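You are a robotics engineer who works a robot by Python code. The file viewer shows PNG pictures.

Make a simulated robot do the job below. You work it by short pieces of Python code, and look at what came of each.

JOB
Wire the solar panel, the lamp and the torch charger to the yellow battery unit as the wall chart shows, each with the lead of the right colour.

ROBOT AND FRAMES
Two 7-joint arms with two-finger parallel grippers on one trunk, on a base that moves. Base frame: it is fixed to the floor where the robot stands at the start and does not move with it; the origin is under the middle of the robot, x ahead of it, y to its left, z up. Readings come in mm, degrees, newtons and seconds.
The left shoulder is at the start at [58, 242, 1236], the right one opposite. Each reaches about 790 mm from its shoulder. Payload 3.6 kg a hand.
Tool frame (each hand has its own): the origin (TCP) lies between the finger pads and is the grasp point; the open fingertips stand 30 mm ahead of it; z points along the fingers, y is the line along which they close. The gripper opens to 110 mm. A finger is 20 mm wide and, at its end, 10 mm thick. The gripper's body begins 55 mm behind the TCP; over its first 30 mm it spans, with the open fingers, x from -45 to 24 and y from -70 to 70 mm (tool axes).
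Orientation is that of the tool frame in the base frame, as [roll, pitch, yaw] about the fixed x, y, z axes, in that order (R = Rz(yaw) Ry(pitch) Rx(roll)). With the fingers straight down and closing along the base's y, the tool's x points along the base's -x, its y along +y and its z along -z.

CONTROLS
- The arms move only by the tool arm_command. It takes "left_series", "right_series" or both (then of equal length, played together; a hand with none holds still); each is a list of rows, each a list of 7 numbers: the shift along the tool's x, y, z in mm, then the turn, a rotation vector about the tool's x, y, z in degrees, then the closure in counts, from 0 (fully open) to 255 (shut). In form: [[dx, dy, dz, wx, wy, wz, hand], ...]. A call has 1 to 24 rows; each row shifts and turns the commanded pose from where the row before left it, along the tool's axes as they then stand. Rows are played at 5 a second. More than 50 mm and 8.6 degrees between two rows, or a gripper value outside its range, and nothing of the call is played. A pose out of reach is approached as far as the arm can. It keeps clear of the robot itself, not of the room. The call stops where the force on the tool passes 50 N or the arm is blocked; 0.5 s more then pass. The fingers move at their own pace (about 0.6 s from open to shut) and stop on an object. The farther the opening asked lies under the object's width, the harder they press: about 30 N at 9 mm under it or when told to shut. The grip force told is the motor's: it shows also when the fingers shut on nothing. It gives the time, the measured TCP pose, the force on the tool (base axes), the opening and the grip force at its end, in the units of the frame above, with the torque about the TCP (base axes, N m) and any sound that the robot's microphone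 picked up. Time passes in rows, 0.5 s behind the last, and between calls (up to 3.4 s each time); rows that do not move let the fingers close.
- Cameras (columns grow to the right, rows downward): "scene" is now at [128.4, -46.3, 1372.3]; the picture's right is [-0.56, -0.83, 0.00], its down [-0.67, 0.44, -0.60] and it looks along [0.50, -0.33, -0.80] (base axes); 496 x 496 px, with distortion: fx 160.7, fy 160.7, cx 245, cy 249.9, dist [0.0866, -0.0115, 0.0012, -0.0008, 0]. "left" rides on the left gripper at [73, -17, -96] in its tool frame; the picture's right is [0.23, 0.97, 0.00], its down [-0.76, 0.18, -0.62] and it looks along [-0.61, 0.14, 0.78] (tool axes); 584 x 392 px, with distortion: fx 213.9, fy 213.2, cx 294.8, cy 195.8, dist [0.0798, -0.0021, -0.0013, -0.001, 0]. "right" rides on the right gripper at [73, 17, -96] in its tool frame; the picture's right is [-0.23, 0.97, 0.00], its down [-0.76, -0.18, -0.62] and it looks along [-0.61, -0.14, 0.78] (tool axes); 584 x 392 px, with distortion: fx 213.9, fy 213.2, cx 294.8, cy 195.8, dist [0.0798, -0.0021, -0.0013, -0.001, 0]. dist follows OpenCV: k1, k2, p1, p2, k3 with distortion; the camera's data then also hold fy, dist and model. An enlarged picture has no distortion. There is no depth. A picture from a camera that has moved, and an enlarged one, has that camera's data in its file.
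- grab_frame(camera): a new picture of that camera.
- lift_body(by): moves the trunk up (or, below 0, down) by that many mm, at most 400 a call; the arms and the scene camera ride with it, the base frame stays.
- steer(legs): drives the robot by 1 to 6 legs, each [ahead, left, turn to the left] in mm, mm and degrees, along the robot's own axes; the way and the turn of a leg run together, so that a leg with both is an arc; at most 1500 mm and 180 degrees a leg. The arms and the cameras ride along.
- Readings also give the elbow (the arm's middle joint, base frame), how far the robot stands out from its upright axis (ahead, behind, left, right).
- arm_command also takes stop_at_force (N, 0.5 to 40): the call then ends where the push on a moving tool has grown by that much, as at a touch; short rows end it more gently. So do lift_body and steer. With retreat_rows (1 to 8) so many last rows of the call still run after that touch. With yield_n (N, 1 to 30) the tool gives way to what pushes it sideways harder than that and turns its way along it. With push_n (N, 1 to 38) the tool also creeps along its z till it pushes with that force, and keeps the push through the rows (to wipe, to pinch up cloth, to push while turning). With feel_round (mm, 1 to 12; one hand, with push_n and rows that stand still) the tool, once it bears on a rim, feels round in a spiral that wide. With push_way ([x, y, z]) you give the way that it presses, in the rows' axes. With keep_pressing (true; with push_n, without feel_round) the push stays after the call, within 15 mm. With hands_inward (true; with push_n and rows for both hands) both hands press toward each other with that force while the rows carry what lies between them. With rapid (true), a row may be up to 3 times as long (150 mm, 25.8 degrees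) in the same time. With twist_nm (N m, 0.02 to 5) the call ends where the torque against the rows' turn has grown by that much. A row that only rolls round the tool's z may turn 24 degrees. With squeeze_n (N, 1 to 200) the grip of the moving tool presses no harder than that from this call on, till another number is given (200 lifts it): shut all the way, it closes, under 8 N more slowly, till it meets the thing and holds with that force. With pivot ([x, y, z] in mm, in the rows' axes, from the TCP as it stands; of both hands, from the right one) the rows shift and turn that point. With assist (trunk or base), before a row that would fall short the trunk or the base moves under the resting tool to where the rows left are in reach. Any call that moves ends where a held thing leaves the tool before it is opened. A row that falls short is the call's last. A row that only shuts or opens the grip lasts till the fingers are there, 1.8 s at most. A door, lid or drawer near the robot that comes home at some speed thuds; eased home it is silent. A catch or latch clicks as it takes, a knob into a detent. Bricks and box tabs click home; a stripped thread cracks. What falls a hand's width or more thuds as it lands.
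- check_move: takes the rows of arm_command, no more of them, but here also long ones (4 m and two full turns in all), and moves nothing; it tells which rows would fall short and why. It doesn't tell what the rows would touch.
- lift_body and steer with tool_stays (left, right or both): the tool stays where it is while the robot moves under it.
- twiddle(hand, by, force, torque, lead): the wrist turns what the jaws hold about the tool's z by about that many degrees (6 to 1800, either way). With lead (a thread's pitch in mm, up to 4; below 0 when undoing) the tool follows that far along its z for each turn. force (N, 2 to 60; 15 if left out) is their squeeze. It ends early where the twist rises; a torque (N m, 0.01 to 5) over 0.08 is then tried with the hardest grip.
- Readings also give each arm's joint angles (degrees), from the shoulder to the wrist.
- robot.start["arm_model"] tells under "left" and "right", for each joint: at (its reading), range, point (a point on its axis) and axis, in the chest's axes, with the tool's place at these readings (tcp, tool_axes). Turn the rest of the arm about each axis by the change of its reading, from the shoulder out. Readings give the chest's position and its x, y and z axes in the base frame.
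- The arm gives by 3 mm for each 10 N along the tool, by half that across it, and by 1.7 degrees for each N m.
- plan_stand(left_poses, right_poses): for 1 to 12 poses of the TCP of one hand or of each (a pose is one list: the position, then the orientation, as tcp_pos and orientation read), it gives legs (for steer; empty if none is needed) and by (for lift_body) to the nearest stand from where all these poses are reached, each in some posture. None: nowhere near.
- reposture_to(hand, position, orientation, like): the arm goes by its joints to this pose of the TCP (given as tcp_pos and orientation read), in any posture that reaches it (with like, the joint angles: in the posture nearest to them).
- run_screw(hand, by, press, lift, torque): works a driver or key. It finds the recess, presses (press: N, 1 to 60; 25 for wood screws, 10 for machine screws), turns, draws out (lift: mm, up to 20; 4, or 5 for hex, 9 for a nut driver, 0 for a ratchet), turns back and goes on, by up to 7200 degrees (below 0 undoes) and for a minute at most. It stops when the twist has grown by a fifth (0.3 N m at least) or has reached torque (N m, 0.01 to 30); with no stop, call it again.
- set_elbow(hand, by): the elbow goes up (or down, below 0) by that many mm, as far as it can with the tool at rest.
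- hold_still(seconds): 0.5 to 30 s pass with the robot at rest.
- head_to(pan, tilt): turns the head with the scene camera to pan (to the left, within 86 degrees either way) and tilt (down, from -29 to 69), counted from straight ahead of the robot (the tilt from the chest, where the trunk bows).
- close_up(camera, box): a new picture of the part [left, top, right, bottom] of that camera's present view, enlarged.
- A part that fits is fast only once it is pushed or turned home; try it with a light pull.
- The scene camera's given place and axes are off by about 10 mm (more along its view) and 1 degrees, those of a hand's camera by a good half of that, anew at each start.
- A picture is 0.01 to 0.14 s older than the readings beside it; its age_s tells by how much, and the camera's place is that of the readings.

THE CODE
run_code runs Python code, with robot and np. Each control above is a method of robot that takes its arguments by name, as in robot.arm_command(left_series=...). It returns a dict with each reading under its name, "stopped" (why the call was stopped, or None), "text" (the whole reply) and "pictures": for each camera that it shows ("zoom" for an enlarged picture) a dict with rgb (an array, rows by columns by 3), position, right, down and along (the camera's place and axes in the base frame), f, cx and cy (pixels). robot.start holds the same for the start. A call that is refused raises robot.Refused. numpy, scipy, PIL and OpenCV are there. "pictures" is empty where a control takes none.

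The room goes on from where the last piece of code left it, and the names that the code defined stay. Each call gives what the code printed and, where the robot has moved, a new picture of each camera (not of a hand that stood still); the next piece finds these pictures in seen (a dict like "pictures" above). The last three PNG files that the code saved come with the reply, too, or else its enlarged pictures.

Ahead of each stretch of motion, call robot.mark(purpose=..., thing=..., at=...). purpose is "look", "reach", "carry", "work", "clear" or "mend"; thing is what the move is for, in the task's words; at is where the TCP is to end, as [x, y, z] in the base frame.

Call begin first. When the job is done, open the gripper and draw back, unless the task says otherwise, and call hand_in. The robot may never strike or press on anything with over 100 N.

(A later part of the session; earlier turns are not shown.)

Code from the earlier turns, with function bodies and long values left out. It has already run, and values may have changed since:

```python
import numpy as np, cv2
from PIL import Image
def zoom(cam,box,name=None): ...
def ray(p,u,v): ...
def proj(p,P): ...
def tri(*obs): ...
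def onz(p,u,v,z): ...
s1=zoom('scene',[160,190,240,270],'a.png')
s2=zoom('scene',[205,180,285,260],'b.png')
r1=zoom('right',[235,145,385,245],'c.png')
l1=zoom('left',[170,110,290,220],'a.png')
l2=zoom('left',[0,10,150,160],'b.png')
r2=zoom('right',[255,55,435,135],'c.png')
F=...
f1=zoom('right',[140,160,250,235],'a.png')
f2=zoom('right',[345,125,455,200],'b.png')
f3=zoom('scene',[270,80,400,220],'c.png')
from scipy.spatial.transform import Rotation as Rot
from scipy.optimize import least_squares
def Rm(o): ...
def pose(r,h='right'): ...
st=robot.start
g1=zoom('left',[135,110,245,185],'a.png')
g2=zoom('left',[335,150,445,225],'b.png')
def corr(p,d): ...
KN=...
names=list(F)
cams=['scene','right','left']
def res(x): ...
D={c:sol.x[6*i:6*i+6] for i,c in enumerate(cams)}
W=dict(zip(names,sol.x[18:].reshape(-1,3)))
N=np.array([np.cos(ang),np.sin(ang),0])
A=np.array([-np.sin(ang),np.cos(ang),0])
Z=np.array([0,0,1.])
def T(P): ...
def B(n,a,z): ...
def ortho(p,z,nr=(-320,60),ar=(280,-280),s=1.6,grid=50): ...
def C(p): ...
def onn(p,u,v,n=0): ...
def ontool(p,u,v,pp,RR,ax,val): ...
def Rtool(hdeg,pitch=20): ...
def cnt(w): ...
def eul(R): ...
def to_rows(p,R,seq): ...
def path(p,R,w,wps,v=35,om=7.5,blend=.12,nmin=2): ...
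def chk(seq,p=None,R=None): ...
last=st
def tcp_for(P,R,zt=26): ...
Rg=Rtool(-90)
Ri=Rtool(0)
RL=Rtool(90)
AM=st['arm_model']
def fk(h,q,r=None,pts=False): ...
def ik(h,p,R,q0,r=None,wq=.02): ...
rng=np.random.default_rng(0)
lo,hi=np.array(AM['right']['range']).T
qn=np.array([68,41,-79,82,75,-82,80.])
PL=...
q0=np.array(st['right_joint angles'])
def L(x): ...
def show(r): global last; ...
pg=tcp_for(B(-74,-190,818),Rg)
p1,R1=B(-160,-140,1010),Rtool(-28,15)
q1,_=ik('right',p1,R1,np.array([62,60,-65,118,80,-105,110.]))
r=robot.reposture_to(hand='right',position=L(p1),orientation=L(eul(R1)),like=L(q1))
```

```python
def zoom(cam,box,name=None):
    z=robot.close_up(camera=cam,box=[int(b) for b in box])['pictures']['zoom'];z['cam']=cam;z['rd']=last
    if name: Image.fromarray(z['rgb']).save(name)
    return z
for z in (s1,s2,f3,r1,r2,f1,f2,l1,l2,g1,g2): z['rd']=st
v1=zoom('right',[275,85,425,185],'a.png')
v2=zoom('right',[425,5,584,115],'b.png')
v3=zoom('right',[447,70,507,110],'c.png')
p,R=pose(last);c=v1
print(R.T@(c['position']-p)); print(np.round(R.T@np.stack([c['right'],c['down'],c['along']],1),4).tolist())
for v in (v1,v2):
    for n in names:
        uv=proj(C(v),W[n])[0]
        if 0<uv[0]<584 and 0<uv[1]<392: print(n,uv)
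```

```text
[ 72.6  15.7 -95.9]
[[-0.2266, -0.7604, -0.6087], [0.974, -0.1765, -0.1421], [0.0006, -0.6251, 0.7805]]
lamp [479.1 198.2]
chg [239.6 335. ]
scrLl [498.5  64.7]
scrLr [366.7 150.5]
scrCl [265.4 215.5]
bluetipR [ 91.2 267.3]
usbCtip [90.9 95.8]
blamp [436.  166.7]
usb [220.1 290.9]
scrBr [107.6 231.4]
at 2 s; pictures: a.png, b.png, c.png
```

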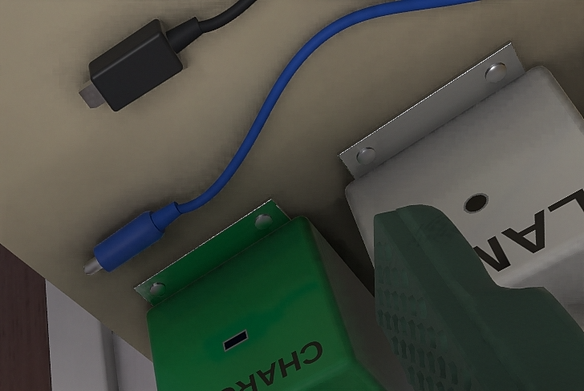

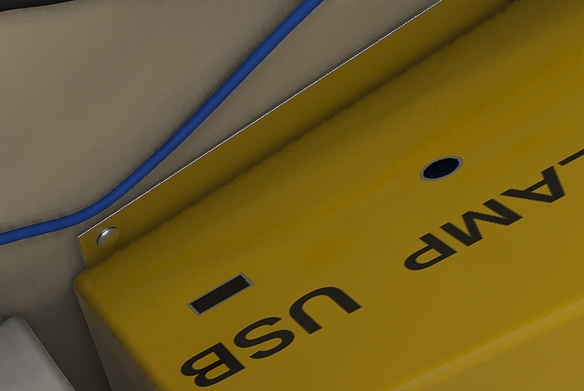

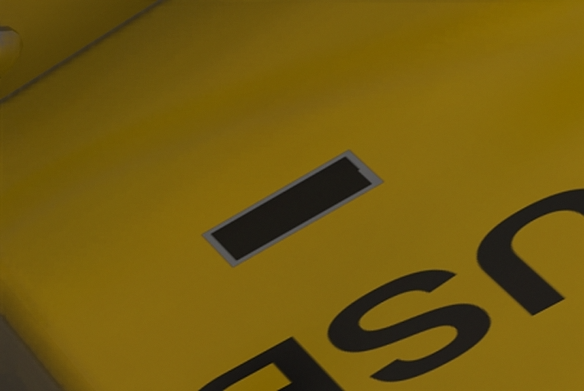

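```python
np.set_printoptions(precision=2,suppress=True)
for cam in ('left','scene','right'):
    for i in range(2):
        g=robot.grab_frame(camera=cam)['pictures'][cam]
        print(cam,g['position'],st['pictures'][cam]['position'],g['along'].tolist(),st['pictures'][cam]['along'].tolist())
```

```text
left [ 338.2  -34.2 1249.2] [ 338.4  -34.  1248.7] [0.6097, 0.1403, -0.7801] [0.6097, 0.14, -0.7802]
left [ 338.2  -34.2 1249.2] [ 338.4  -34.  1248.7] [0.6097, 0.1403, -0.7801] [0.6097, 0.14, -0.7802]
scene [ 128.4  -46.5 1371.8] [ 128.4  -46.3 1372.3] [0.4983, -0.3328, -0.8006] [0.4981, -0.3329, -0.8006]
scene [ 128.4  -46.5 1371.8] [ 128.4  -46.3 1372.3] [0.4983, -0.3328, -0.8006] [0.4981, -0.3329, -0.8006]
right [ 355.3 -303.1 1083.5] [ 204.5 -288.1 1306.9] [0.4852, -0.6374, -0.5985] [0.6057, -0.1399, -0.7834]
right [ 355.3 -303.1 1083.5] [ 204.5 -288.1 1306.9] [0.4852, -0.6374, -0.5985] [0.6057, -0.1399, -0.7834]
at 2 s; pictures: none, as the robot has not moved
```

```python
F['lamp'].append((v1,476.3,203.5));F['chg'].append((v1,235.5,340.5));F['scrLl'].append((v1,496,72));F['scrLr'].append((v1,366,156));F['scrCl'].append((v1,264,221))
F['blamp'].append((v2,441.5,167.7));F['usb'].append((v2,220.5,294));F['scrBr'].append((v2,107,237))
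for k in ('bluetipL','bluetipR','usbAtip','usbCtip'): F.pop(k,None)
def BA(verbose=True):
    global D,W,VW
    nm=list(F);key=lambda p:(p['cam'],p['rd']['time_s'])
    views=sorted({key(o[0]) for n in nm for o in F[n]})
    def res(x):
        Dd={c:x[6*i:6*i+6] for i,c in enumerate(cams)}
        Vv={v:x[18+6*i:24+6*i] for i,v in enumerate(views)}
        X=x[18+6*len(views):].reshape(-1,3);r=[];cache={}
        def cc(p):
            if id(p) not in cache: cache[id(p)]=corr(p,Dd[p['cam']]+Vv[key(p)])
            return cache[id(p)]
        for c in cams:
            s=1 if c=='scene' else .55
            r+=list(Dd[c][:3]/(np.array([10,10,15])*s))+list(Dd[c][3:]/s)
        for v in views: r+=list(Vv[v][:3]/.5)+list(Vv[v][3:]/.08)
        for p,u,v,P in KN:
            o,d=ray(corr(p,Dd[p['cam']]),u,v);r+=list(np.cross(d,P-o)/1.5)
        for n,P in zip(nm,X):
            for p,u,v in F[n]:
                o,d=ray(cc(p),u,v);r+=list(np.cross(d,P-o)/max(.15,np.linalg.norm(P-o)/p['f']*.8))
        zs=np.array([P[2] for n,P in zip(nm,X) if n.startswith('scr')]);r+=list((zs-zs.mean())/.2)
        return np.array(r)
    x0=np.r_[np.concatenate([D[c] for c in cams]),np.zeros(6*len(views)),np.concatenate([W[n] if n in W else tri(*[(C(p),u,v) for p,u,v in F[n]])[0] for n in nm])]
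    s=least_squares(res,x0,method='lm',max_nfev=len(x0)*6)
    sd=np.sqrt(np.diag(np.linalg.inv(s.jac.T@s.jac)))
    D={c:s.x[6*i:6*i+6] for i,c in enumerate(cams)};VW={v:s.x[18+6*i:24+6*i] for i,v in enumerate(views)}
    W=dict(zip(nm,s.x[18+6*len(views):].reshape(-1,3)))
    print('cost',s.cost)
    for i,c in enumerate(cams): print(c,D[c],sd[6*i:6*i+6])
    for v in views: print(v,VW[v])
    for n in nm: print(n,T(W[n]))
BA()
```

```text
cost 20.035471806656453
scene [ 2.51  6.99  0.67 -0.65  0.51  0.44] [3.43 2.52 1.79 0.26 0.3  0.26]
right [ 3.81 -4.49 -4.93 -0.47 -0.05  0.3 ] [1.09 0.96 1.36 0.19 0.21 0.25]
left [ 0.17  1.66 12.63  0.51 -0.1  -0.77] [1.09 1.16 1.63 0.34 0.26 0.19]
('left', 0.0) [-0.1  -0.06  0.01  0.02 -0.01 -0.02]
('right', 0.0) [ 0.05  0.14 -0.1  -0.04  0.01  0.01]
('right', 2.4) [ 0.08 -0.11  0.02  0.03 -0.01  0.  ]
('scene', 0.0) [ 0.06  0.06 -0.01 -0.01  0.01  0.01]
panel [ -5.09 196.55 864.29]
sun [ -2.43 103.32 861.63]
blamp [ -4.    51.34 862.92]
usb [ -4.29  -0.87 863.23]
lamp [ -3.05 -82.17 862.15]
chg [  -3.48 -176.7   862.36]
scrLl [-10.65 -57.88 819.84]
scrLr [ -10.45 -106.64  819.92]
scrCl [ -10.58 -150.52  819.91]
scrBl [-10.98 115.62 819.91]
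scrBr [-10.94 -13.1  819.89]
scrPl [-11.04 238.17 819.88]
scrPr [-11.48 154.89 819.89]
at 2 s; pictures: none, as the robot has not moved
```

```python
cmd={'p':p1,'R':R1,'w':110}
def go(wps,v=35,om=7.5,hold=0,nmin=2,frm=None,**kw):
    p,R=(cmd['p'],cmd['R']) if frm is None else frm
    seq=path(p,R,cmd['w'],wps,v=v,om=om,nmin=nmin);seq+= [seq[-1]]*hold
    rows=to_rows(p,R,seq);assert len(rows)<=24,len(rows)
    r=robot.arm_command(right_series=rows,**kw)
    cmd.update(p=seq[-1][0],R=seq[-1][1],w=seq[-1][2]);show(r)
    pm,Rm_=pose(r);print('  rows',len(rows),'meas-cmd',T(pm)-T(cmd['p']),np.degrees(Rot.from_matrix(cmd['R'].T@Rm_).as_rotvec()))
    if r['stopped']: cmd.update(p=pm,R=Rm_);print(r['text'][:400])
    return r
r=go([(B(-79,-180,925),Rg,94)])
v4=zoom('right',[265,60,445,180],'a.png')
v5=zoom('right',[404,60,584,260],'b.png')
sg=zoom('scene',[225,150,325,250],'c.png')
```

```text
stopped: None | t 5.2 | tcpT [ -78.66 -180.16  925.2 ] tipT [ -78.59 -190.47  897.03] head -89.9 pitch 20.1 roll 0.1
  F(n,a,z) [-0.43 -0.32 -0.1 ] tq [-0.02, -0.01, 0.01] w 93.9 gf 0.0 q [71.0, 56.8, -77.9, 85.9, 100.8, -115.3, 172.6]
   right joints allow a turn about the tool's z of [0.0, -340.0]
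  rows 10 meas-cmd [ 0.34 -0.16  0.2 ] [-0.13 -0.1  -0.09]
at 5 s; pictures: scene, right, a.png, b.png, c.png
```

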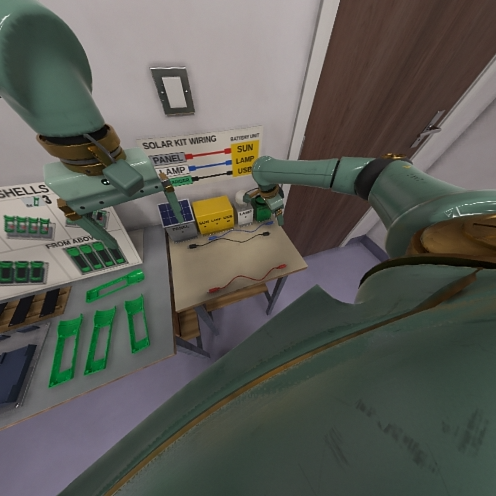

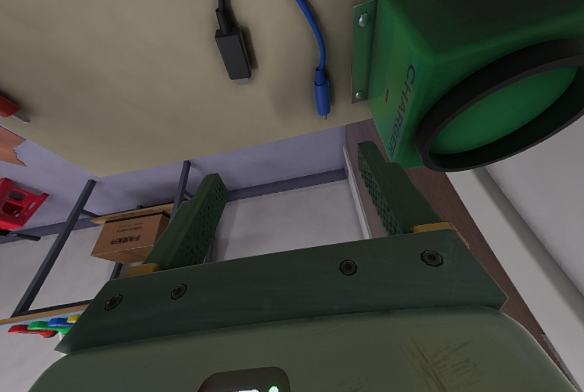

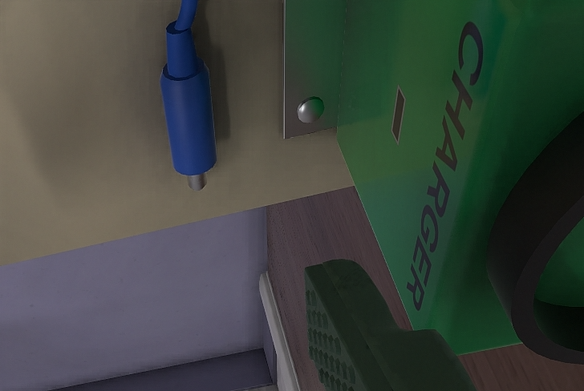

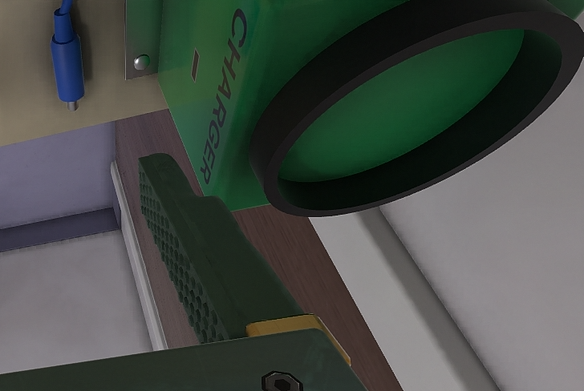

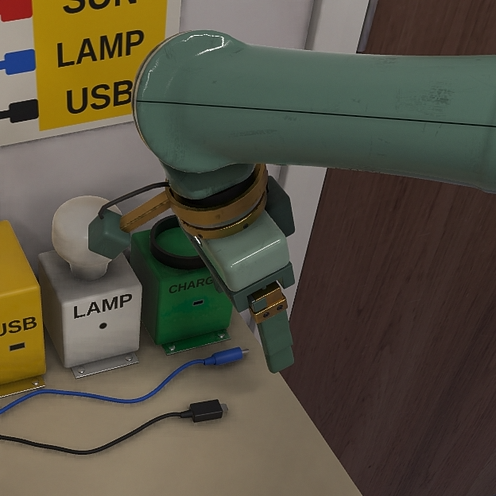

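```python
v6=zoom('right',[205,0,405,134],'a.png')
for v in (v4,v6):
    for n in W:
        uv=proj(C(v),W[n])[0]
        if 0<uv[0]<584 and 0<uv[1]<392: print(n,uv)
p,R=pose(last);c=v6
print(R.T@(c['position']-p)); print(np.round(R.T@np.stack([c['right'],c['down'],c['along']],1),4).tolist())
print(proj(C(v4),[p+R@[10,47,30],p+R@[-10,47,30]]))
print(proj(C(sg),[p+R@[10,-57,28],p+R@[-10,-57,28]]))
```

```text
chg [408.77 117.98]
chg [539.85 273.11]
scrCl [466.75  65.26]
[ 72.98  18.11 -94.08]
[[-0.2301, -0.7612, -0.6062], [0.9732, -0.1798, -0.1435], [0.0003, -0.623, 0.7822]]
[[303.31 275.85]
 [309.07 362.44]]
[[272.8  372.98]
 [295.13 361.33]]
at 5 s; pictures: a.png
```

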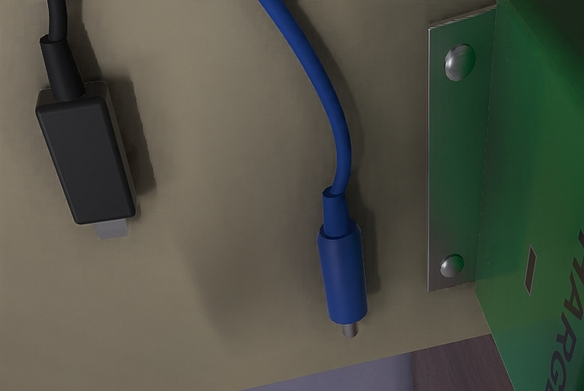

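```python
F['chg'].append((v4,398.3,114.5));F['scrCl'].append((v6,459.5,63))
F['scrCr']=[(v4,310,109.5),(v1,157,291),(r1,82,182.5),(s2,396,238)]
F['flCl']=[(v6,429,28),(v1,272,199)]
F['flCr']=[(v6,428,291),(v1,135,287)]
MR=np.array([[-0.2282,-0.7614,-0.6068],[0.9736,-0.1785,-0.1422],[0,-0.6232,0.7820]]);U,_,Vt=np.linalg.svd(MR);MR=U@Vt;Mp=np.array([72.7,17,-95.6])
def allpics(): 
    d={}
    for n in F:
        for o in F[n]: d[id(o[0])]=o[0]
    for k in KN: d[id(k[0])]=k[0]
    return [p for p in d.values() if p['cam']=='right']
def setsrc(p,al):
    if 'raw' not in p: p['raw']=(np.array(p['position']),np.stack([p['right'],p['down'],p['along']],1))
    pp,RR=pose(p['rd']);p['position']=(1-al)*p['raw'][0]+al*(pp+RR@Mp)
    p['right'],p['down'],p['along']=((1-al)*p['raw'][1]+al*RR@MR).T
def toolof(p):
    Rc=np.stack([p['right'],p['down'],p['along']],1);RR=Rc@MR.T;return p['position']-RR@Mp,RR
for al in (1,0):
    for p in allpics(): setsrc(p,al)
    pp,RR=toolof(f1)
    KN[:4]=[(f1,343,80,pp+RR@[9.7,-55,29.7]),(f1,408,186,pp+RR@[-9.7,-55,29.7]),(f2,146,82,pp+RR@[9.7,55,29.7]),(f2,149,222,pp+RR@[-9.7,55,29.7])]
    print('--- src',al);BA()
```

```text
--- src 1
cost 29.832537101006732
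scene [ 2.05  8.44  0.4  -0.51  0.52  0.34] [3.11 2.4  1.67 0.24 0.27 0.24]
right [ 3.97 -3.3  -5.51 -0.37  0.18  0.17] [1.03 0.9  1.03 0.15 0.19 0.23]
left [ 0.3   2.   11.93  0.61 -0.05 -0.86] [1.06 1.12 1.6  0.31 0.24 0.19]
('left', 0.0) [-0.02 -0.06 -0.05  0.02 -0.   -0.02]
('right', 0.0) [ 0.28  0.1   0.1  -0.03  0.06  0.03]
('right', 2.4) [-0.58  0.17  0.05 -0.02 -0.08 -0.03]
('right', 5.2) [ 0.17 -0.19 -0.28  0.03  0.01  0.  ]
('scene', 0.0) [ 0.01  0.06  0.02 -0.01  0.    0.01]
panel [ -8.41 196.69 867.59]
sun [ -5.32 104.1  864.76]
blamp [ -5.62  52.32 865.08]
usb [ -6.03   0.27 865.59]
lamp [ -5.07 -80.54 864.88]
chg [  -5.92 -174.07  865.46]
scrLl [-12.96 -56.37 823.2 ]
scrLr [ -12.69 -104.74  823.28]
scrCl [ -12.71 -148.32  823.27]
scrBl [-13.86 116.27 823.28]
scrBr [-13.31 -11.92 823.24]
scrPl [-14.24 237.97 823.24]
scrPr [-14.48 155.32 823.26]
scrCr [ -12.47 -200.14  823.26]
flCl [ -19.51 -140.21  822.92]
flCr [ -19.27 -207.13  822.41]
--- src 0
cost 28.0492122093752
scene [ 1.38  8.04  0.38 -0.55  0.59  0.41] [3.1  2.4  1.67 0.24 0.27 0.24]
right [ 5.18 -3.35 -5.21 -0.34 -0.12  0.25] [1.03 0.9  1.03 0.15 0.19 0.23]
left [ 0.22  1.73 12.45  0.53 -0.09 -0.8 ] [1.06 1.12 1.6  0.31 0.24 0.19]
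('left', 0.0) [-0.08 -0.07 -0.01  0.02 -0.01 -0.02]
('right', 0.0) [ 0.04  0.25 -0.12 -0.07  0.01  0.02]
('right', 2.4) [-0.09 -0.35  0.13  0.07 -0.02 -0.02]
('right', 5.2) [ 0.07  0.14 -0.13 -0.    0.01  0.  ]
('scene', 0.0) [ 0.01  0.06  0.01 -0.01  0.    0.01]
panel [ -6.37 196.57 865.69]
sun [ -3.33 103.59 862.73]
blamp [ -4.42  51.71 863.75]
usb [ -4.93  -0.43 864.28]
lamp [ -3.97 -81.44 863.48]
chg [  -4.62 -175.45  863.75]
scrLl [-11.48 -57.26 821.17]
scrLr [ -11.28 -105.86  821.25]
scrCl [ -11.24 -149.7   821.22]
scrBl [-11.97 115.8  821.24]
scrBr [-11.76 -12.64 821.22]
scrPl [-12.16 238.04 821.21]
scrPr [-12.5  154.97 821.21]
scrCr [ -11.29 -201.7   821.24]
flCl [ -17.86 -141.68  820.52]
flCr [ -18.12 -208.82  820.29]
at 5 s; pictures: none, as the robot has not moved
```

```python
def C(p): return corr(p,D[p['cam']]+VW.get((p['cam'],p['rd']['time_s']),0))
def TT(*o):
    X,e=tri(*[(C(p),u,v) for p,u,v in o]);return T(X),np.round(e,2)
print('front',TT((v4,195,165),(v1,102.5,261.5),(r1,70,151)))
print('rear',TT((v4,186,74),(v1,154,221.5),(r1,107,151)))
print('relief',TT((v4,178,27),(v1,178,208),(r1,124,152)))
print('tip',TT((v4,197.5,185),(v1,88,271),(r1,57,151)))
print('usbC top corners',TT((v6,77,225),(v1,92,82)),TT((v6,131,218),(v1,117,112)),TT((v6,107,97),(v1,183,68)),TT((v6,36,108),(v1,162,33)))
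print('usbC tip corners',TT((v6,99,240),(v1,78,93)),TT((v6,128,235),(v1,92,109)))
print('table corner',T(onz(C(v4),353,185,819)))
print('chg top',onn(C(v4),428,355,-4.5),onn(C(v5),203,197,-4.5))
print('chg socket corners',[onn(C(v1),*uv,-4.6) for uv in [(222,342.5),(245.5,329),(249,339),(225,352)]])
print('usb socket corners',[onn(C(v3),*uv,-4.9) for uv in [(202,235),(350,150),(383,182),(234,267),(211,236),(347,157),(371,183),(235,261)]])
```

```text
front (array([ -43.26, -206.19,  826.09]), array([0.05, 0.24, 0.2 ]))
rear (array([ -42.67, -180.43,  823.96]), array([0.57, 0.85, 0.49]))
relief (array([ -43.13, -168.39,  825.6 ]), array([0.11, 0.62, 0.53]))
tip (array([ -42.64, -214.85,  824.72]), array([0.68, 0.3 , 0.89]))
usbC top corners (array([-107.4 , -157.83,  829.03]), array([0.31, 0.31])) (array([ -93.62, -158.88,  829.77]), array([0.1, 0.1])) (array([ -89.12, -134.36,  826.01]), array([0.06, 0.06])) (array([-104.36, -131.85,  827.98]), array([0.05, 0.05]))
usbC tip corners (array([-105.24, -165.38,  824.48]), array([0.25, 0.25])) (array([ -97.43, -165.98,  824.43]), array([0.09, 0.09]))
table corner [   2.72 -232.47  819.  ]
chg top [  -4.5  -209.29  899.35] [  -4.5  -213.19  889.66]
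chg socket corners [array([  -4.6 , -181.33,  860.95]), array([  -4.6 , -170.53,  860.97]), array([  -4.6 , -170.13,  866.46]), array([  -4.6 , -180.97,  866.17])]
usb socket corners [array([ -4.9 ,  -7.88, 860.78]), array([ -4.9 ,   6.78, 860.84]), array([ -4.9 ,   6.68, 867.59]), array([ -4.9 ,  -7.79, 867.66]), array([ -4.9 ,  -7.35, 861.64]), array([ -4.9 ,   6.15, 861.54]), array([ -4.9 ,   5.92, 866.83]), array([ -4.9 ,  -7.35, 866.93])]
at 5 s; pictures: none, as the robot has not moved
```

```python
robot.mark(purpose='reach',thing='blue lead, right plug',at=L(B(-79,-180,851)))
r=go([(B(-79,-180,859),Rg,94)],v=22)
r=go([(B(-79,-180,846),Rg,94)],v=1.5,stop_at_force=3)
v7=zoom('right',[290,80,440,180],'a.png')
sg=zoom('scene',[235,175,315,255],'c.png')
```

```text
stopped: None | t 6.5 | tcpT [ -78.33 -181.41  859.3 ] tipT [ -78.26 -191.72  831.13] head -89.9 pitch 20.1 roll 0.1
  F(n,a,z) [-0.36 -0.2  -0.8 ] tq [0.02, -0.02, 0.05] w 93.9 gf 0.0 q [64.2, 52.6, -78.1, 78.7, 91.6, -104.7, 166.9]
   right joints allow a turn about the tool's z of [0.0, -330.0]
  rows 4 meas-cmd [ 0.67 -1.41  0.3 ] [-0.13 -0.1  -0.09]
stopped: stopped in row 8 (right hand): the force on the tool changed by as much as was asked; the commanded pose now lies on the row's line, as far along as the tool got | t 8.6 | tcpT [ -78.6  -181.18  851.8 ] tipT [ -78.58 -191.48  823.63] head -89.9 pitch 20.1 roll -0.0
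  F(n,a,z) [-0.58 -0.56  1.5 ] tq [0.04, 0.08, 0.0] w 93.9 gf 0.1 q [63.5, 52.0, -78.1, 77.6, 90.7, -103.6, 166.2]
   right joints allow a turn about the tool's z of [0.0, -330.0]
   stopped in row 8 (right hand) the force on the tool changed by as much as was asked; the commanded pose now lies on the row's line, as far along as the tool got
  rows 10 meas-cmd [ 0.4  -1.18  5.8 ] [-0.03 -0.1  -0.09]
time_s: 8.6
left_tcp_pos: [411.8, -17.1, 1154.6]
left_orientation: [-180.0, 0.1, -180.0]
left_ft_force: [-0.1, 0.0, -0.5]
left_ft_torque: [-0.03, 0.01, 0.02]
left_grip_width: 109.9
left_grasp_force: 0.0
left_joint angles: [124.6, 8.6, -103.4, 94.4, -91.3, 96.0, -129.1]
left_elbow: [334.3, 262.7, 1379.7]
right_tcp_pos: [481.8, -439.9, 851.8]
right_orientation: [-180.0, 20.1, 75.4]
right_ft_force: [
at 9 s; pictures: scene, right, a.png, c.png
```

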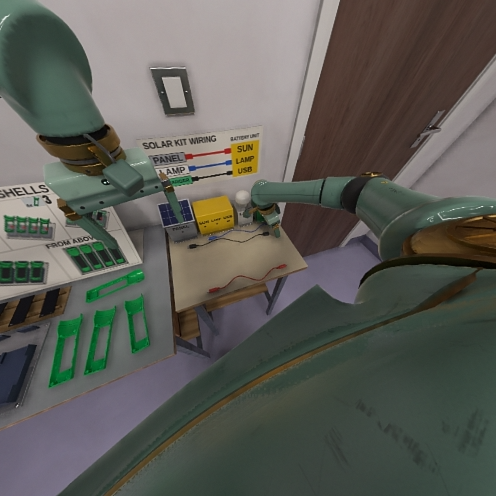

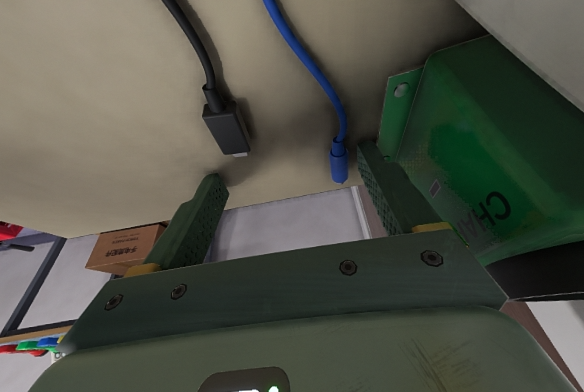

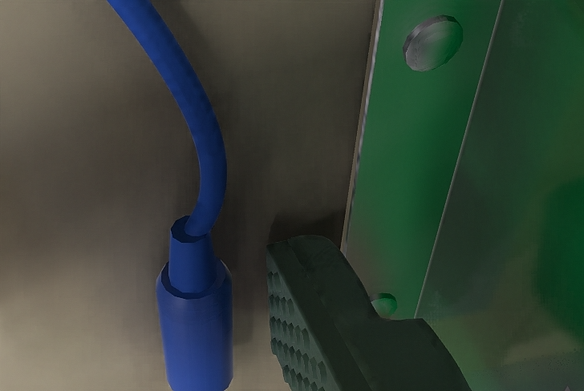

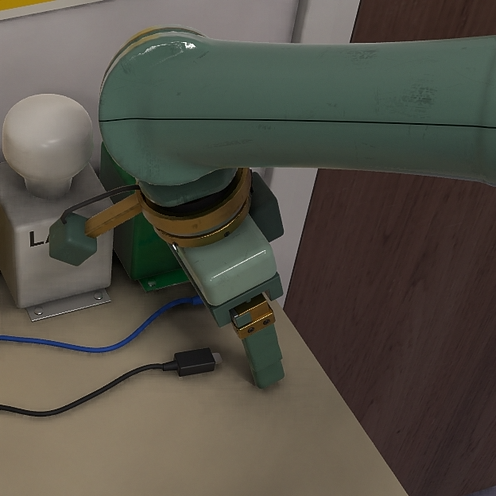

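```python
cmd.update(p=B(-79,-180,851.6),R=Rg)
r=go([(B(-79,-180,852.6),Rg,22)],nmin=6)
v8=zoom('right',[230,105,350,215],'a.png')
sg=zoom('scene',[235,185,315,265],'c.png')
```

```text
stopped: None | t 11.5 | tcpT [ -78.98 -181.69  853.  ] tipT [ -79.07 -192.    824.83] head -90.0 pitch 20.1 roll -0.2
  F(n,a,z) [0.02 0.73 0.3 ] tq [0.01, 0.02, 0.01] w 22.4 gf 0.0 q [63.6, 52.1, -78.1, 77.7, 91.1, -104.0, 166.2]
   right joints allow a turn about the tool's z of [0.0, -330.0]
  rows 6 meas-cmd [ 0.02 -1.69  0.4 ] [ 0.17 -0.1  -0.09]
at 12 s; pictures: scene, right, a.png, c.png
```

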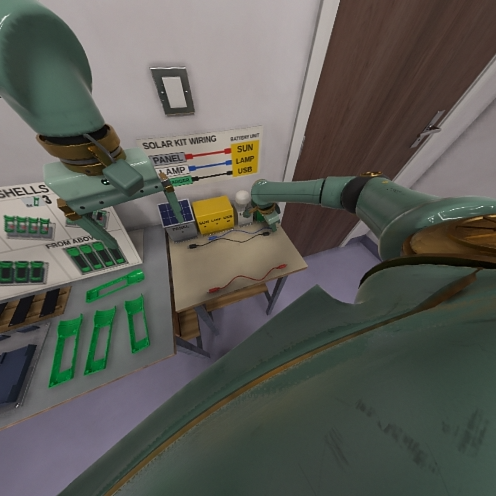

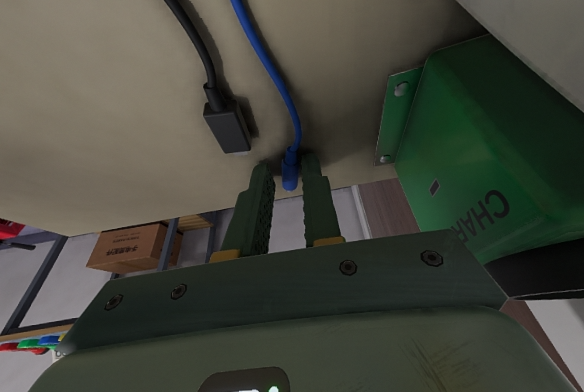

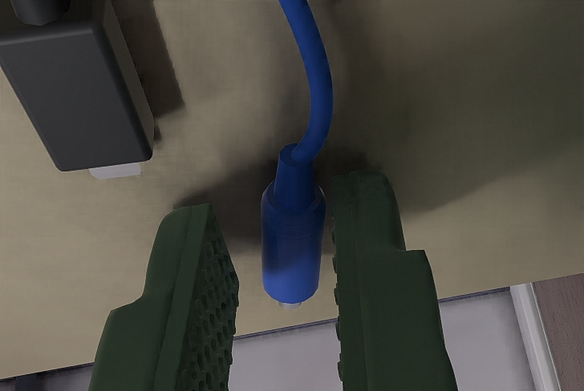

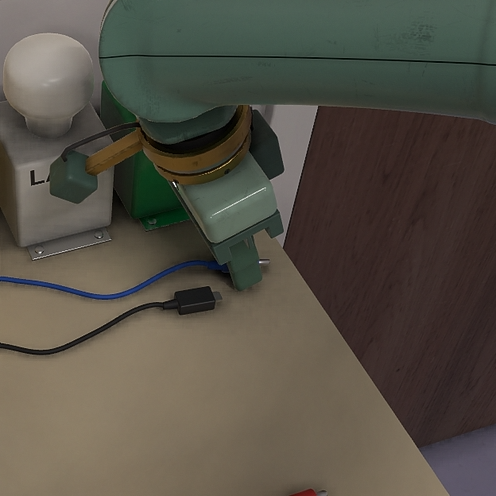

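```python
def TZ(p,u,v,z): return T(onz(C(p),u,v,z))
print('v7 relief end',TZ(v7,190,229,825.7),'rear',TZ(v7,194,279,825.7),'sides',TZ(v7,157,295,825.7),TZ(v7,232,290,825.7))
print('v8 relief end',TZ(v8,295,154,825.7),'rear top',TZ(v8,293,214,831.5),'front top',TZ(v8,291,304,832),'tip top',TZ(v8,290,310,828.4),'sides',TZ(v8,261,215,825.7),TZ(v8,326,210,825.7))
pp,RR=toolof(v8);print(T(pp),T(pose(last)[0]))
for uv in [(209,205),(334,175),(239,285)]: print(ontool(C(v8),*uv,pp,RR,2,29.7))
print(proj(C(v7),W['scrCl']))
```

```text
v7 relief end [ -44.19 -166.47  825.7 ] rear [ -44.11 -177.44  825.7 ] sides [ -50.1 -179.4  825.7] [ -38.25 -181.93  825.7 ]
v8 relief end [ -70.81 -168.83  825.7 ] rear top [ -73.55 -177.1   831.5 ] front top [ -80.56 -204.26  832.  ] tip top [ -82.42 -211.97  828.4 ] sides [ -80.57 -182.46  825.7 ] [ -68.68 -184.8   825.7 ]
[ -78.17 -180.29  852.58] [ -78.98 -181.69  853.  ]
[  9.49 -12.06  29.7 ]
[10.15 12.3  29.7 ]
[ -9.8  -11.94  29.7 ]
[[437.81  52.07]]
at 12 s; pictures: none, as the robot has not moved
```

```python
r=go([(B(-79,-179.5,852.2),Rg,0)],nmin=2,hold=1)
v9=zoom('right',[230,105,350,215],'b.png')
if r['right_grip_width']>8:
    pi_=tcp_for(B(-4-15.5-9-18,-81.4,863.5),Ri,27.7)
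    robot.mark(purpose='carry',thing='blue lead, plug to the lamp',at=L(pi_))
    r=go([(B(-80,-176,880),Rtool(-85),0),(B(-82,-135,893),Rtool(-48),0),(B(-72,-92,891),Rtool(-10),0),(pi_,Ri,0)],v=22,om=7)
    v10=zoom('right',[230,125,350,235],'a.png')
    sg=zoom('scene',[190,165,290,265],'c.png')
```

```text
stopped: None | t 12.5 | tcpT [ -77.27 -180.31  852.5 ] tipT [ -77.41 -190.62  824.33] head -90.0 pitch 20.1 roll -0.3
  F(n,a,z) [-0.74  0.84  0.5 ] tq [0.03, -0.02, -0.04] w 10.6 gf 26.2 q [63.7, 51.8, -78.0, 77.3, 91.2, -104.1, 166.2]
   right joints allow a turn about the tool's z of [0.0, -330.0]
  rows 3 meas-cmd [ 1.73 -0.81  0.3 ] [ 0.27 -0.1  -0.09]
stopped: None | t 15.9 | tcpT [-55.72 -80.78 889.4 ] tipT [-45.27 -80.66 861.28] head 0.2 pitch 20.4 roll 0.2
  F(n,a,z) [-0.09 -0.44 -0.4 ] tq [-0.02, -0.01, -0.01] w 10.6 gf 26.5 q [61.9, 55.8, -73.8, 94.7, 75.7, -79.6, 80.2]
   right joints allow a turn about the tool's z of [90.0, -250.0]
  rows 15 meas-cmd [ 0.25  0.62 -0.13] [-0.23 -0.4  -0.09]
at 16 s; pictures: scene, right, b.png, a.png, c.png
```

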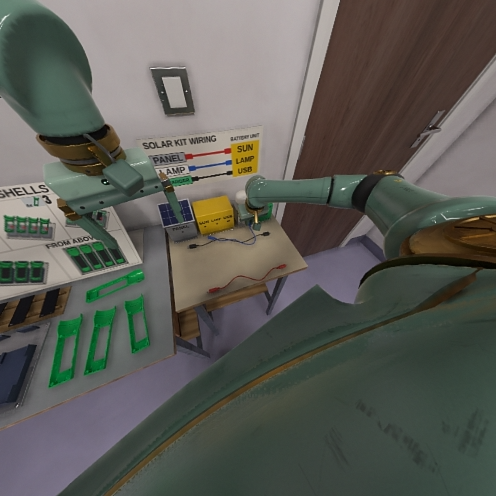

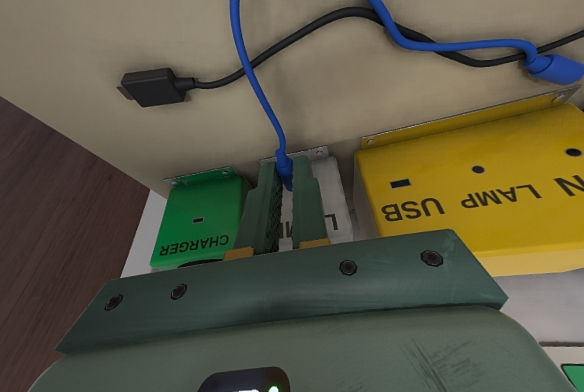

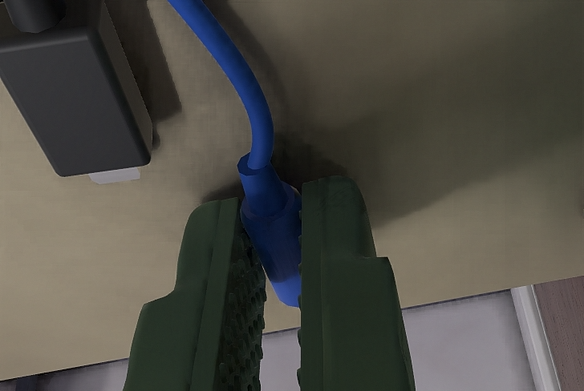

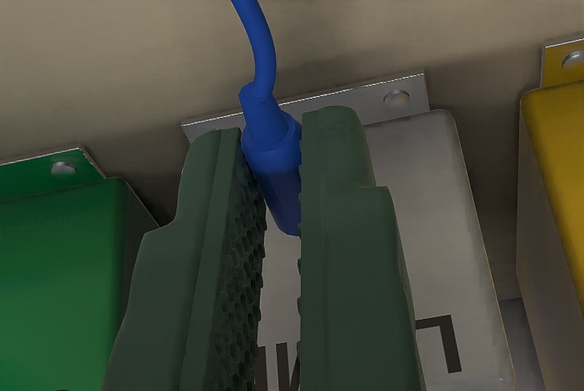

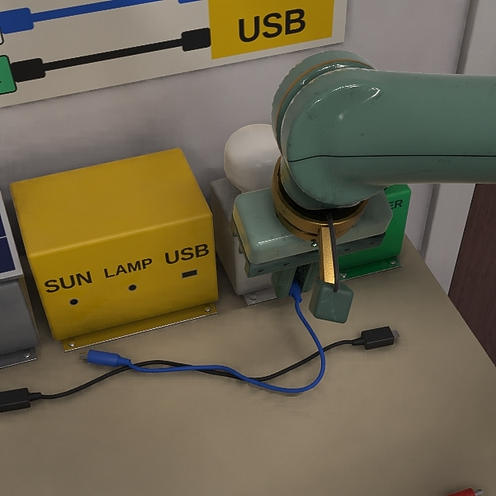

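```python
v11=zoom('right',[355,95,505,195],'a.png')
v12=zoom('right',[150,150,270,230],'b.png')
lg=zoom('left',[0,60,110,170],'c.png')
for v in (v10,v11,v12,lg):
    print('--')
    for n in W:
        uv=proj(C(v),W[n])[0]
        if 0<uv[0]<584 and 0<uv[1]<392: print(n,uv)
```

```text
--
lamp [321.49 270.14]
scrLl [392.38  96.98]
scrLr [211.62 136.22]
scrCl [ 58.75 168.78]
scrBr [570.32  58.43]
flCl [ 74.72 146.17]
--
blamp [468.27 291.52]
usb [188.2 343.8]
scrBr [ 72.55 178.47]
--
chg [222.64 338.86]
scrLr [561.74  66.16]
scrCl [352.14 110.79]
scrCr [118.84 160.34]
flCl [374.03  79.79]
flCr [ 65.47 144.87]
--
usb [476.57 302.42]
lamp [294.34 229.  ]
chg [ 51.94 129.88]
scrLl [407.75 207.91]
scrLr [301.43 162.97]
scrCl [199.37 119.46]
scrBr [499.39 246.61]
scrCr [69.59 64.01]
flCl [218.38 114.79]
flCr [49.99 41.49]
at 16 s; pictures: a.png, b.png, c.png
```

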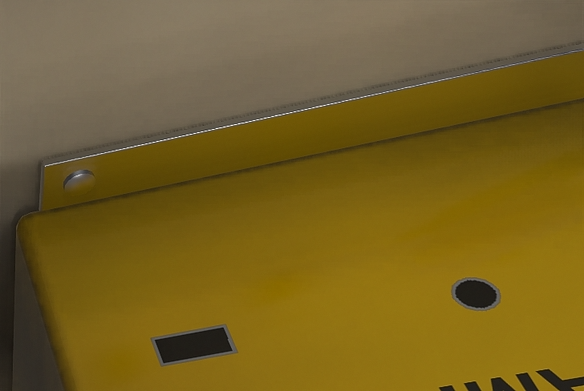

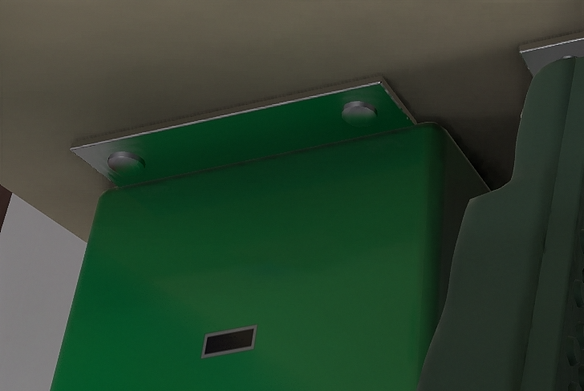

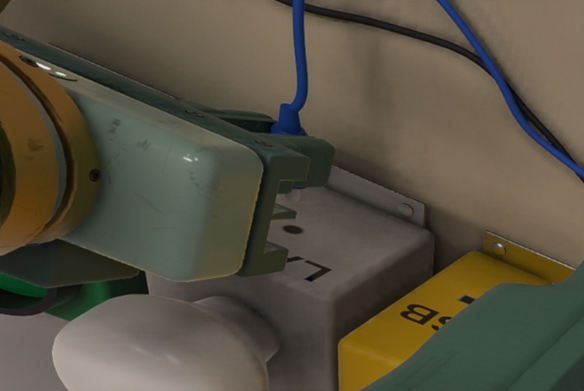

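```python
F['blamp'].append((v11,476,294));F['usb'].append((v11,193.5,345));F['scrBr'].append((v11,79.5,183))
F['chg'].append((v12,229,341.5));F['scrCl'].append((v12,359,114));F['scrCr'].append((v12,126,163));F['flCl'].append((v12,379,82));F['flCr'].append((v12,71,148))
F['scrLl'].append((v10,396.5,100))
pp,RR=toolof(v8)
KN+=[(v8,209,205,pp+RR@[9.7,-11.7,29.7]),(v8,334,175,pp+RR@[9.7,11.7,29.7]),(v8,239,285,pp+RR@[-9.7,-11.7,29.7])]
BA()
def circ(c,ax,r):
    u=np.cross(ax,Z);u/=np.linalg.norm(u);w=np.cross(ax,u);t=np.linspace(0,2*np.pi,40)
    return c+r*(np.outer(np.cos(t),u)+np.outer(np.sin(t),w))
def draw(p,curves,name,box=None,s=3,cols=None):
    im=p['rgb'];x0,y0,x1,y1=box or (0,0,im.shape[1],im.shape[0])
    im=cv2.resize(np.ascontiguousarray(im[y0:y1,x0:x1]),None,fx=s,fy=s,interpolation=cv2.INTER_CUBIC)
    im=(255*(im/255.)**.65).astype(np.uint8)
    for i,cv in enumerate(curves):
        uv=(proj(C(p),cv)-[x0,y0]+.5)*s-.5
        cv2.polylines(im,[np.round(uv*16).astype(np.int32)],False,(cols[i] if cols else (255,255,0)),1,cv2.LINE_AA,4)
    Image.fromarray(im).save(name)
def barrel(S,ax): return [circ(S+ax*d,ax,r) for d,r in [(9,2.75),(0,6),(-28,6),(-38,3.6)]]
pp,RR=toolof(v10);print(T(pp))
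ax=-RR[:,0]*np.cos(np.radians(20))+RR[:,2]*np.sin(np.radians(20))
S=pp+27.7*RR[:,2]+15.5*ax;print('shoulder',T(S),'tip',T(S+9*ax))
draw(v10,barrel(S,ax),'a.png',(190,50,400,290),s=4)
draw(lg,barrel(S,ax)+[circ(W['lamp'],N,3.5)],'b.png',(220,80,380,260),s=5)
```

```text
cost 32.14810103852098
scene [ 1.44  8.88  0.14 -0.47  0.55  0.35] [2.94 2.32 1.53 0.23 0.25 0.2 ]
right [ 4.82 -3.35 -5.82 -0.37 -0.    0.19] [0.59 0.68 0.75 0.11 0.13 0.17]
left [ 0.29  1.88 11.97  0.55 -0.03 -0.87] [1.05 1.06 1.53 0.26 0.21 0.17]
('left', 0.0) [-0.   -0.05 -0.04  0.02 -0.   -0.02]
('right', 0.0) [ 0.05  0.28 -0.06 -0.08  0.01  0.01]
('right', 2.4) [ 0.12 -0.26  0.09  0.06  0.02  0.01]
('right', 5.2) [ 0.08  0.2  -0.18 -0.    0.01  0.  ]
('right', 15.9) [-0.29 -0.18 -0.03  0.02 -0.04 -0.02]
('scene', 0.0) [-0.02  0.07  0.03 -0.01 -0.    0.01]
panel [ -7.37 197.13 866.79]
sun [ -4.16 104.3  863.84]
blamp [ -5.06  52.57 864.53]
usb [ -4.69   0.54 864.3 ]
lamp [ -4.18 -80.62 864.23]
chg [  -4.81 -174.53  864.58]
scrLl [-11.92 -56.59 822.26]
scrLr [ -11.68 -104.97  822.34]
scrCl [ -11.5  -148.71  822.31]
scrBl [-12.75 116.49 822.34]
scrBr [-12.09 -11.75 822.36]
scrPl [-13.15 238.52 822.31]
scrPr [-13.36 155.61 822.31]
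scrCr [ -11.43 -200.57  822.3 ]
flCl [ -18.08 -141.04  821.25]
flCr [ -18.27 -207.87  821.35]
[-55.55 -80.5  889.88]
shoulder [-30.46 -80.39 863.97] tip [-21.46 -80.36 864.01]
at 16 s; pictures: a.png, b.png
```

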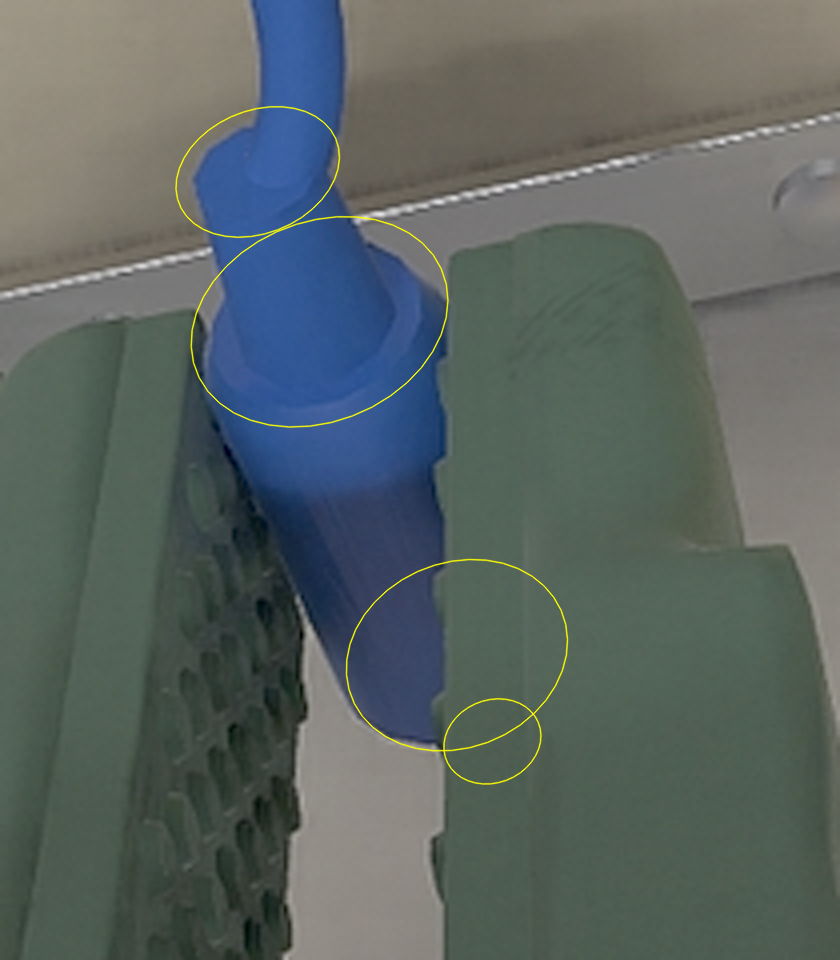

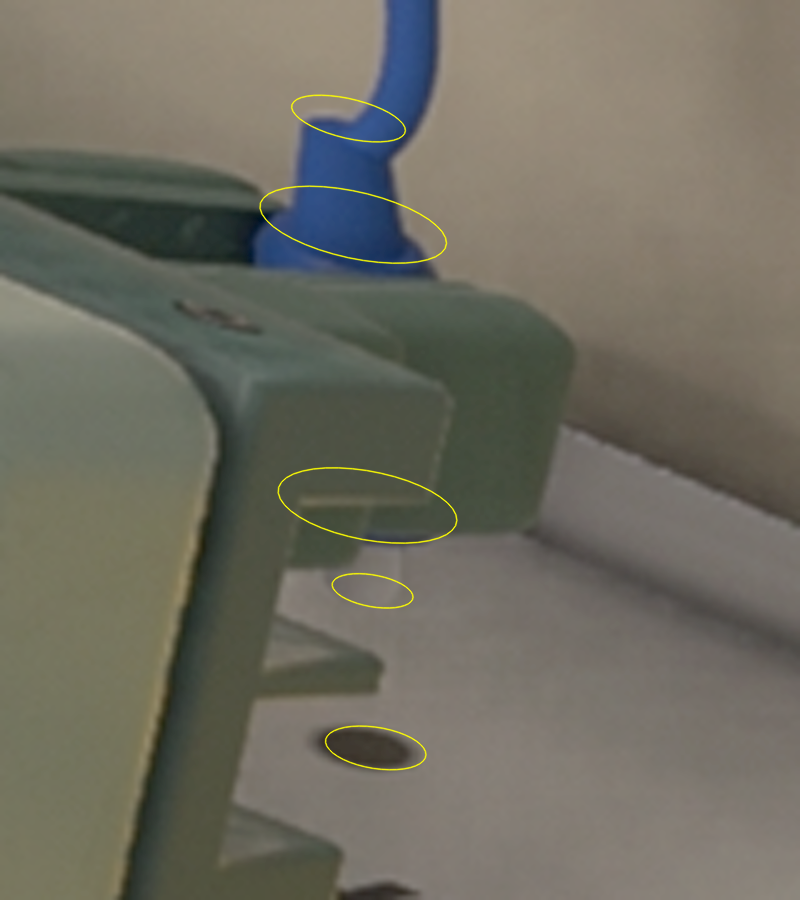

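```python
p_st=pose(last)[0];c_st=cmd['p'].copy()
tgt=c_st+28*N+0.1*Z-0.2*A
robot.mark(purpose='work',thing='blue plug into the lamp socket',at=L(tgt))
r=go([(tgt,Ri,0)],v=2,stop_at_force=12)
print('advance',T(pose(r)[0])-T(p_st))
v13=zoom('right',[230,125,350,235],'a.png')
lg=zoom('left',[0,60,110,170],'c.png')
pp,RR=toolof(v13);ax=-RR[:,0]*np.cos(np.radians(20))+RR[:,2]*np.sin(np.radians(20))
S=pp+27.7*RR[:,2]+15.5*ax;print('shoulder',T(S),'tip',T(S+9*ax))
draw(v13,barrel(S,ax),'b.png',(190,50,400,290),s=4)
```

```text
stopped: stopped in row 16 (right hand): the force on the tool changed by as much as was asked; the commanded pose now lies on the row's line, as far along as the tool got | t 19.6 | tcpT [-31.52 -80.43 890.  ] tipT [-21.41 -80.48 861.76] head -0.0 pitch 19.7 roll -0.1
  F(n,a,z) [-0.01 -1.55  0.8 ] tq [-0.08, -0.05, -0.07] w 10.6 gf 27.0 q [64.8, 52.8, -75.0, 87.9, 78.1, -79.2, 76.4]
   right joints allow a turn about the tool's z of [100.0, -250.0]
   stopped in row 16 (right hand) the force on the tool changed by as much as was asked; the commanded pose now lies on the row's line, as far along as the tool got
  rows 16 meas-cmd [-3.55  1.17  0.37] [ 0.1  0.3 -0. ]
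time_s: 19.6
left_tcp_pos: [411.8, -17.3, 1154.8]
left_orientation: [-180.0, 0.1, -180.0]
left_ft_force: [0.5, 0.6, 0.8]
left_ft_torque: [-0.04, -0.04, -0.01]
left_grip_width: 109.9
left_grasp_force: 0.0
left_joint angles: [124.6, 8.6, -103.4, 94.4, -91.3, 96.1, -129.1]
left_elbow: [334.3, 262.7, 1379.7]
right_tcp_pos: [552.9, -354.4, 890.0]
right_orientation: [-179.9, 19.7, 165.3]
right_ft_force:
advance [24.2   0.35  0.6 ]
shoulder [ -7.74 -80.82 863.66] tip [  1.26 -80.82 863.61]
at 20 s; pictures: scene, right, a.png, c.png, b.png
```

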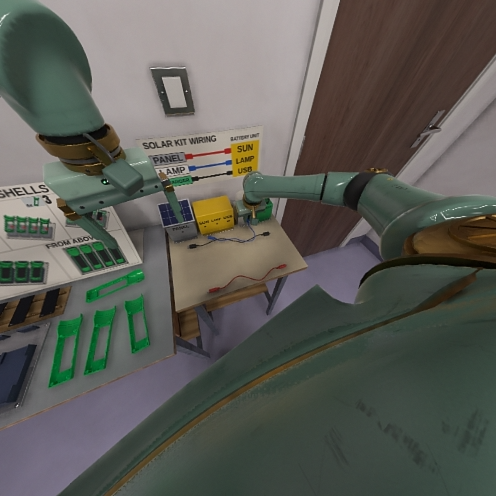

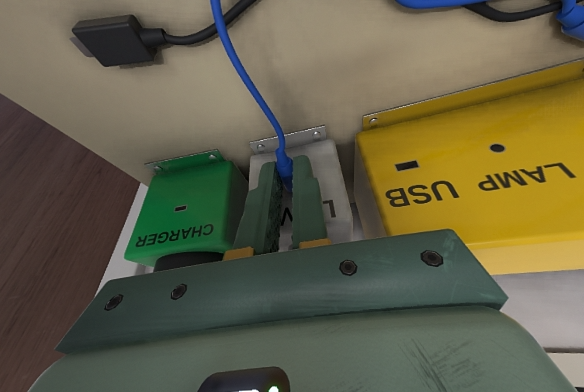

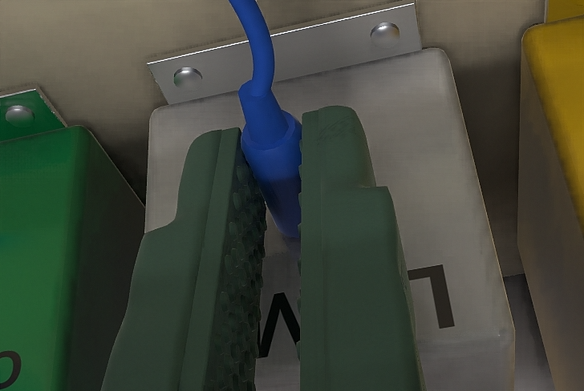

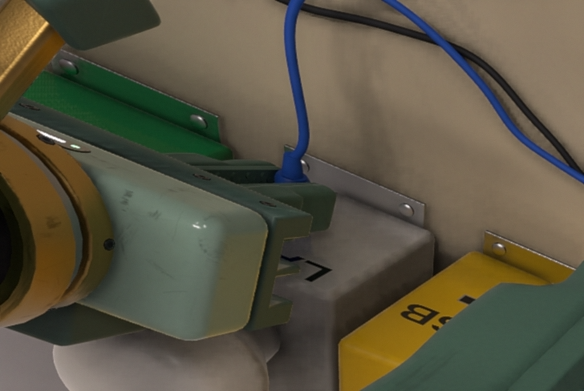

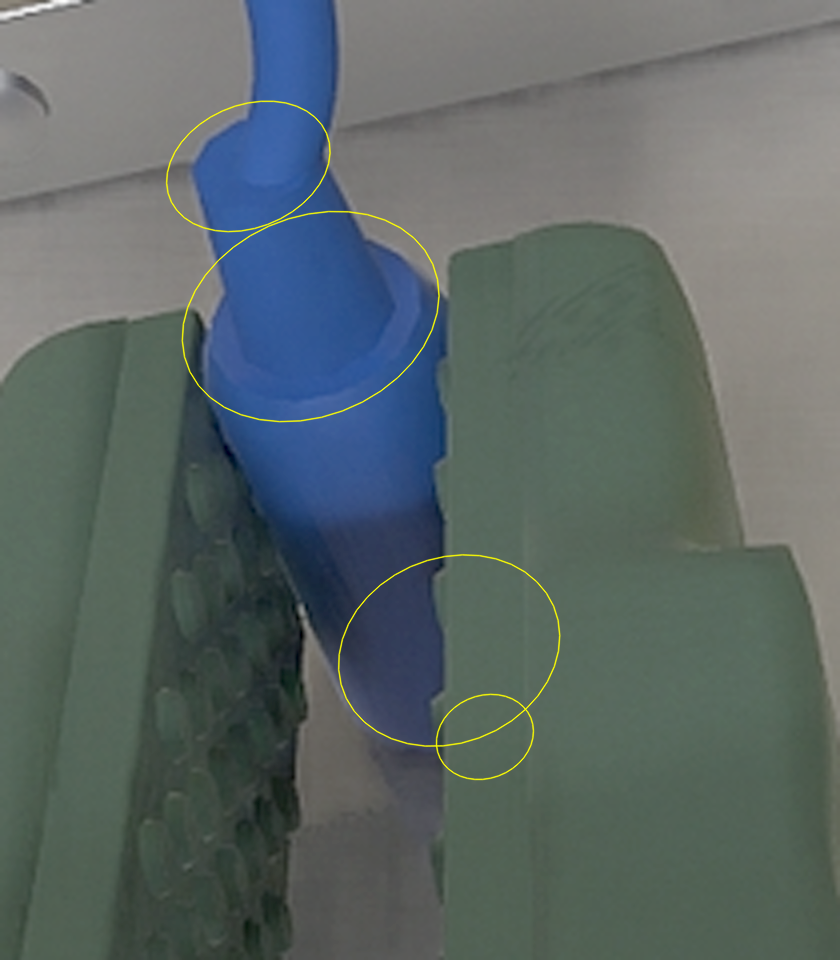

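```python
def locate(obs):
    p0=obs[0][0]
    def f(d):
        r=list(d[:3]/1.2)+list(d[3:]/.12)
        for p,u,v,n in obs:
            o,dd=ray(corr(p,D[p['cam']]+d),u,v);r+=list(np.cross(dd,W[n]-o)/.2)
        return r
    s=least_squares(f,np.zeros(6));VW[(p0['cam'],p0['rd']['time_s'])]=s.x;return s.x,s.cost
def tool(p): return toolof(corr(p,VW.get((p['cam'],p['rd']['time_s']),np.zeros(6))))
print(locate([(v13,385,33,'scrLl'),(v13,187.5,78,'scrLr'),(v13,19,115,'scrCl')]))
print(T(tool(v13)[0]),T(tool(v10)[0]))
def still(n,w=0): return [[0,0,0,0,0,0,cnt(w)]]*n
r=robot.arm_command(right_series=still(5),push_n=18,push_way=L(Ri.T@N));show(r)
v14=zoom('right',[230,115,350,225],'a.png')
print(T(toolof(v14)[0]),T(toolof(v13)[0]))
print(proj(C(v14),[W['scrLl'],W['scrLr'],W['scrCl']]))
```

```text
(array([ 0.29,  0.5 ,  0.15, -0.02,  0.03, -0.02]), np.float64(1.3690397479799505))
[-32.06 -80.44 890.25] [-55.77 -80.83 889.67]
stopped: None | t 20.9 | tcpT [-31.28 -82.13 891.8 ] tipT [-21.47 -82.18 863.45] head -0.0 pitch 19.1 roll -0.1
  F(n,a,z) [-17.25  -1.63   2.8 ] tq [0.07, 0.4, -0.05] w 10.6 gf 26.6 q [65.1, 52.0, -74.8, 86.0, 79.3, -79.3, 74.8]
   left_mean force [-0.08, 0.17, -0.07]
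   right_mean force [-11.03, 1.9, 2.27]
   right joints allow a turn about the tool's z of [100.0, -250.0]
   heard snap
[-29.49 -81.86 890.86] [-32.54 -80.66 889.86]
[[389.42  59.39]
 [188.37 105.84]
 [ 19.73 144.4 ]]
at 21 s; pictures: scene, a.png
```

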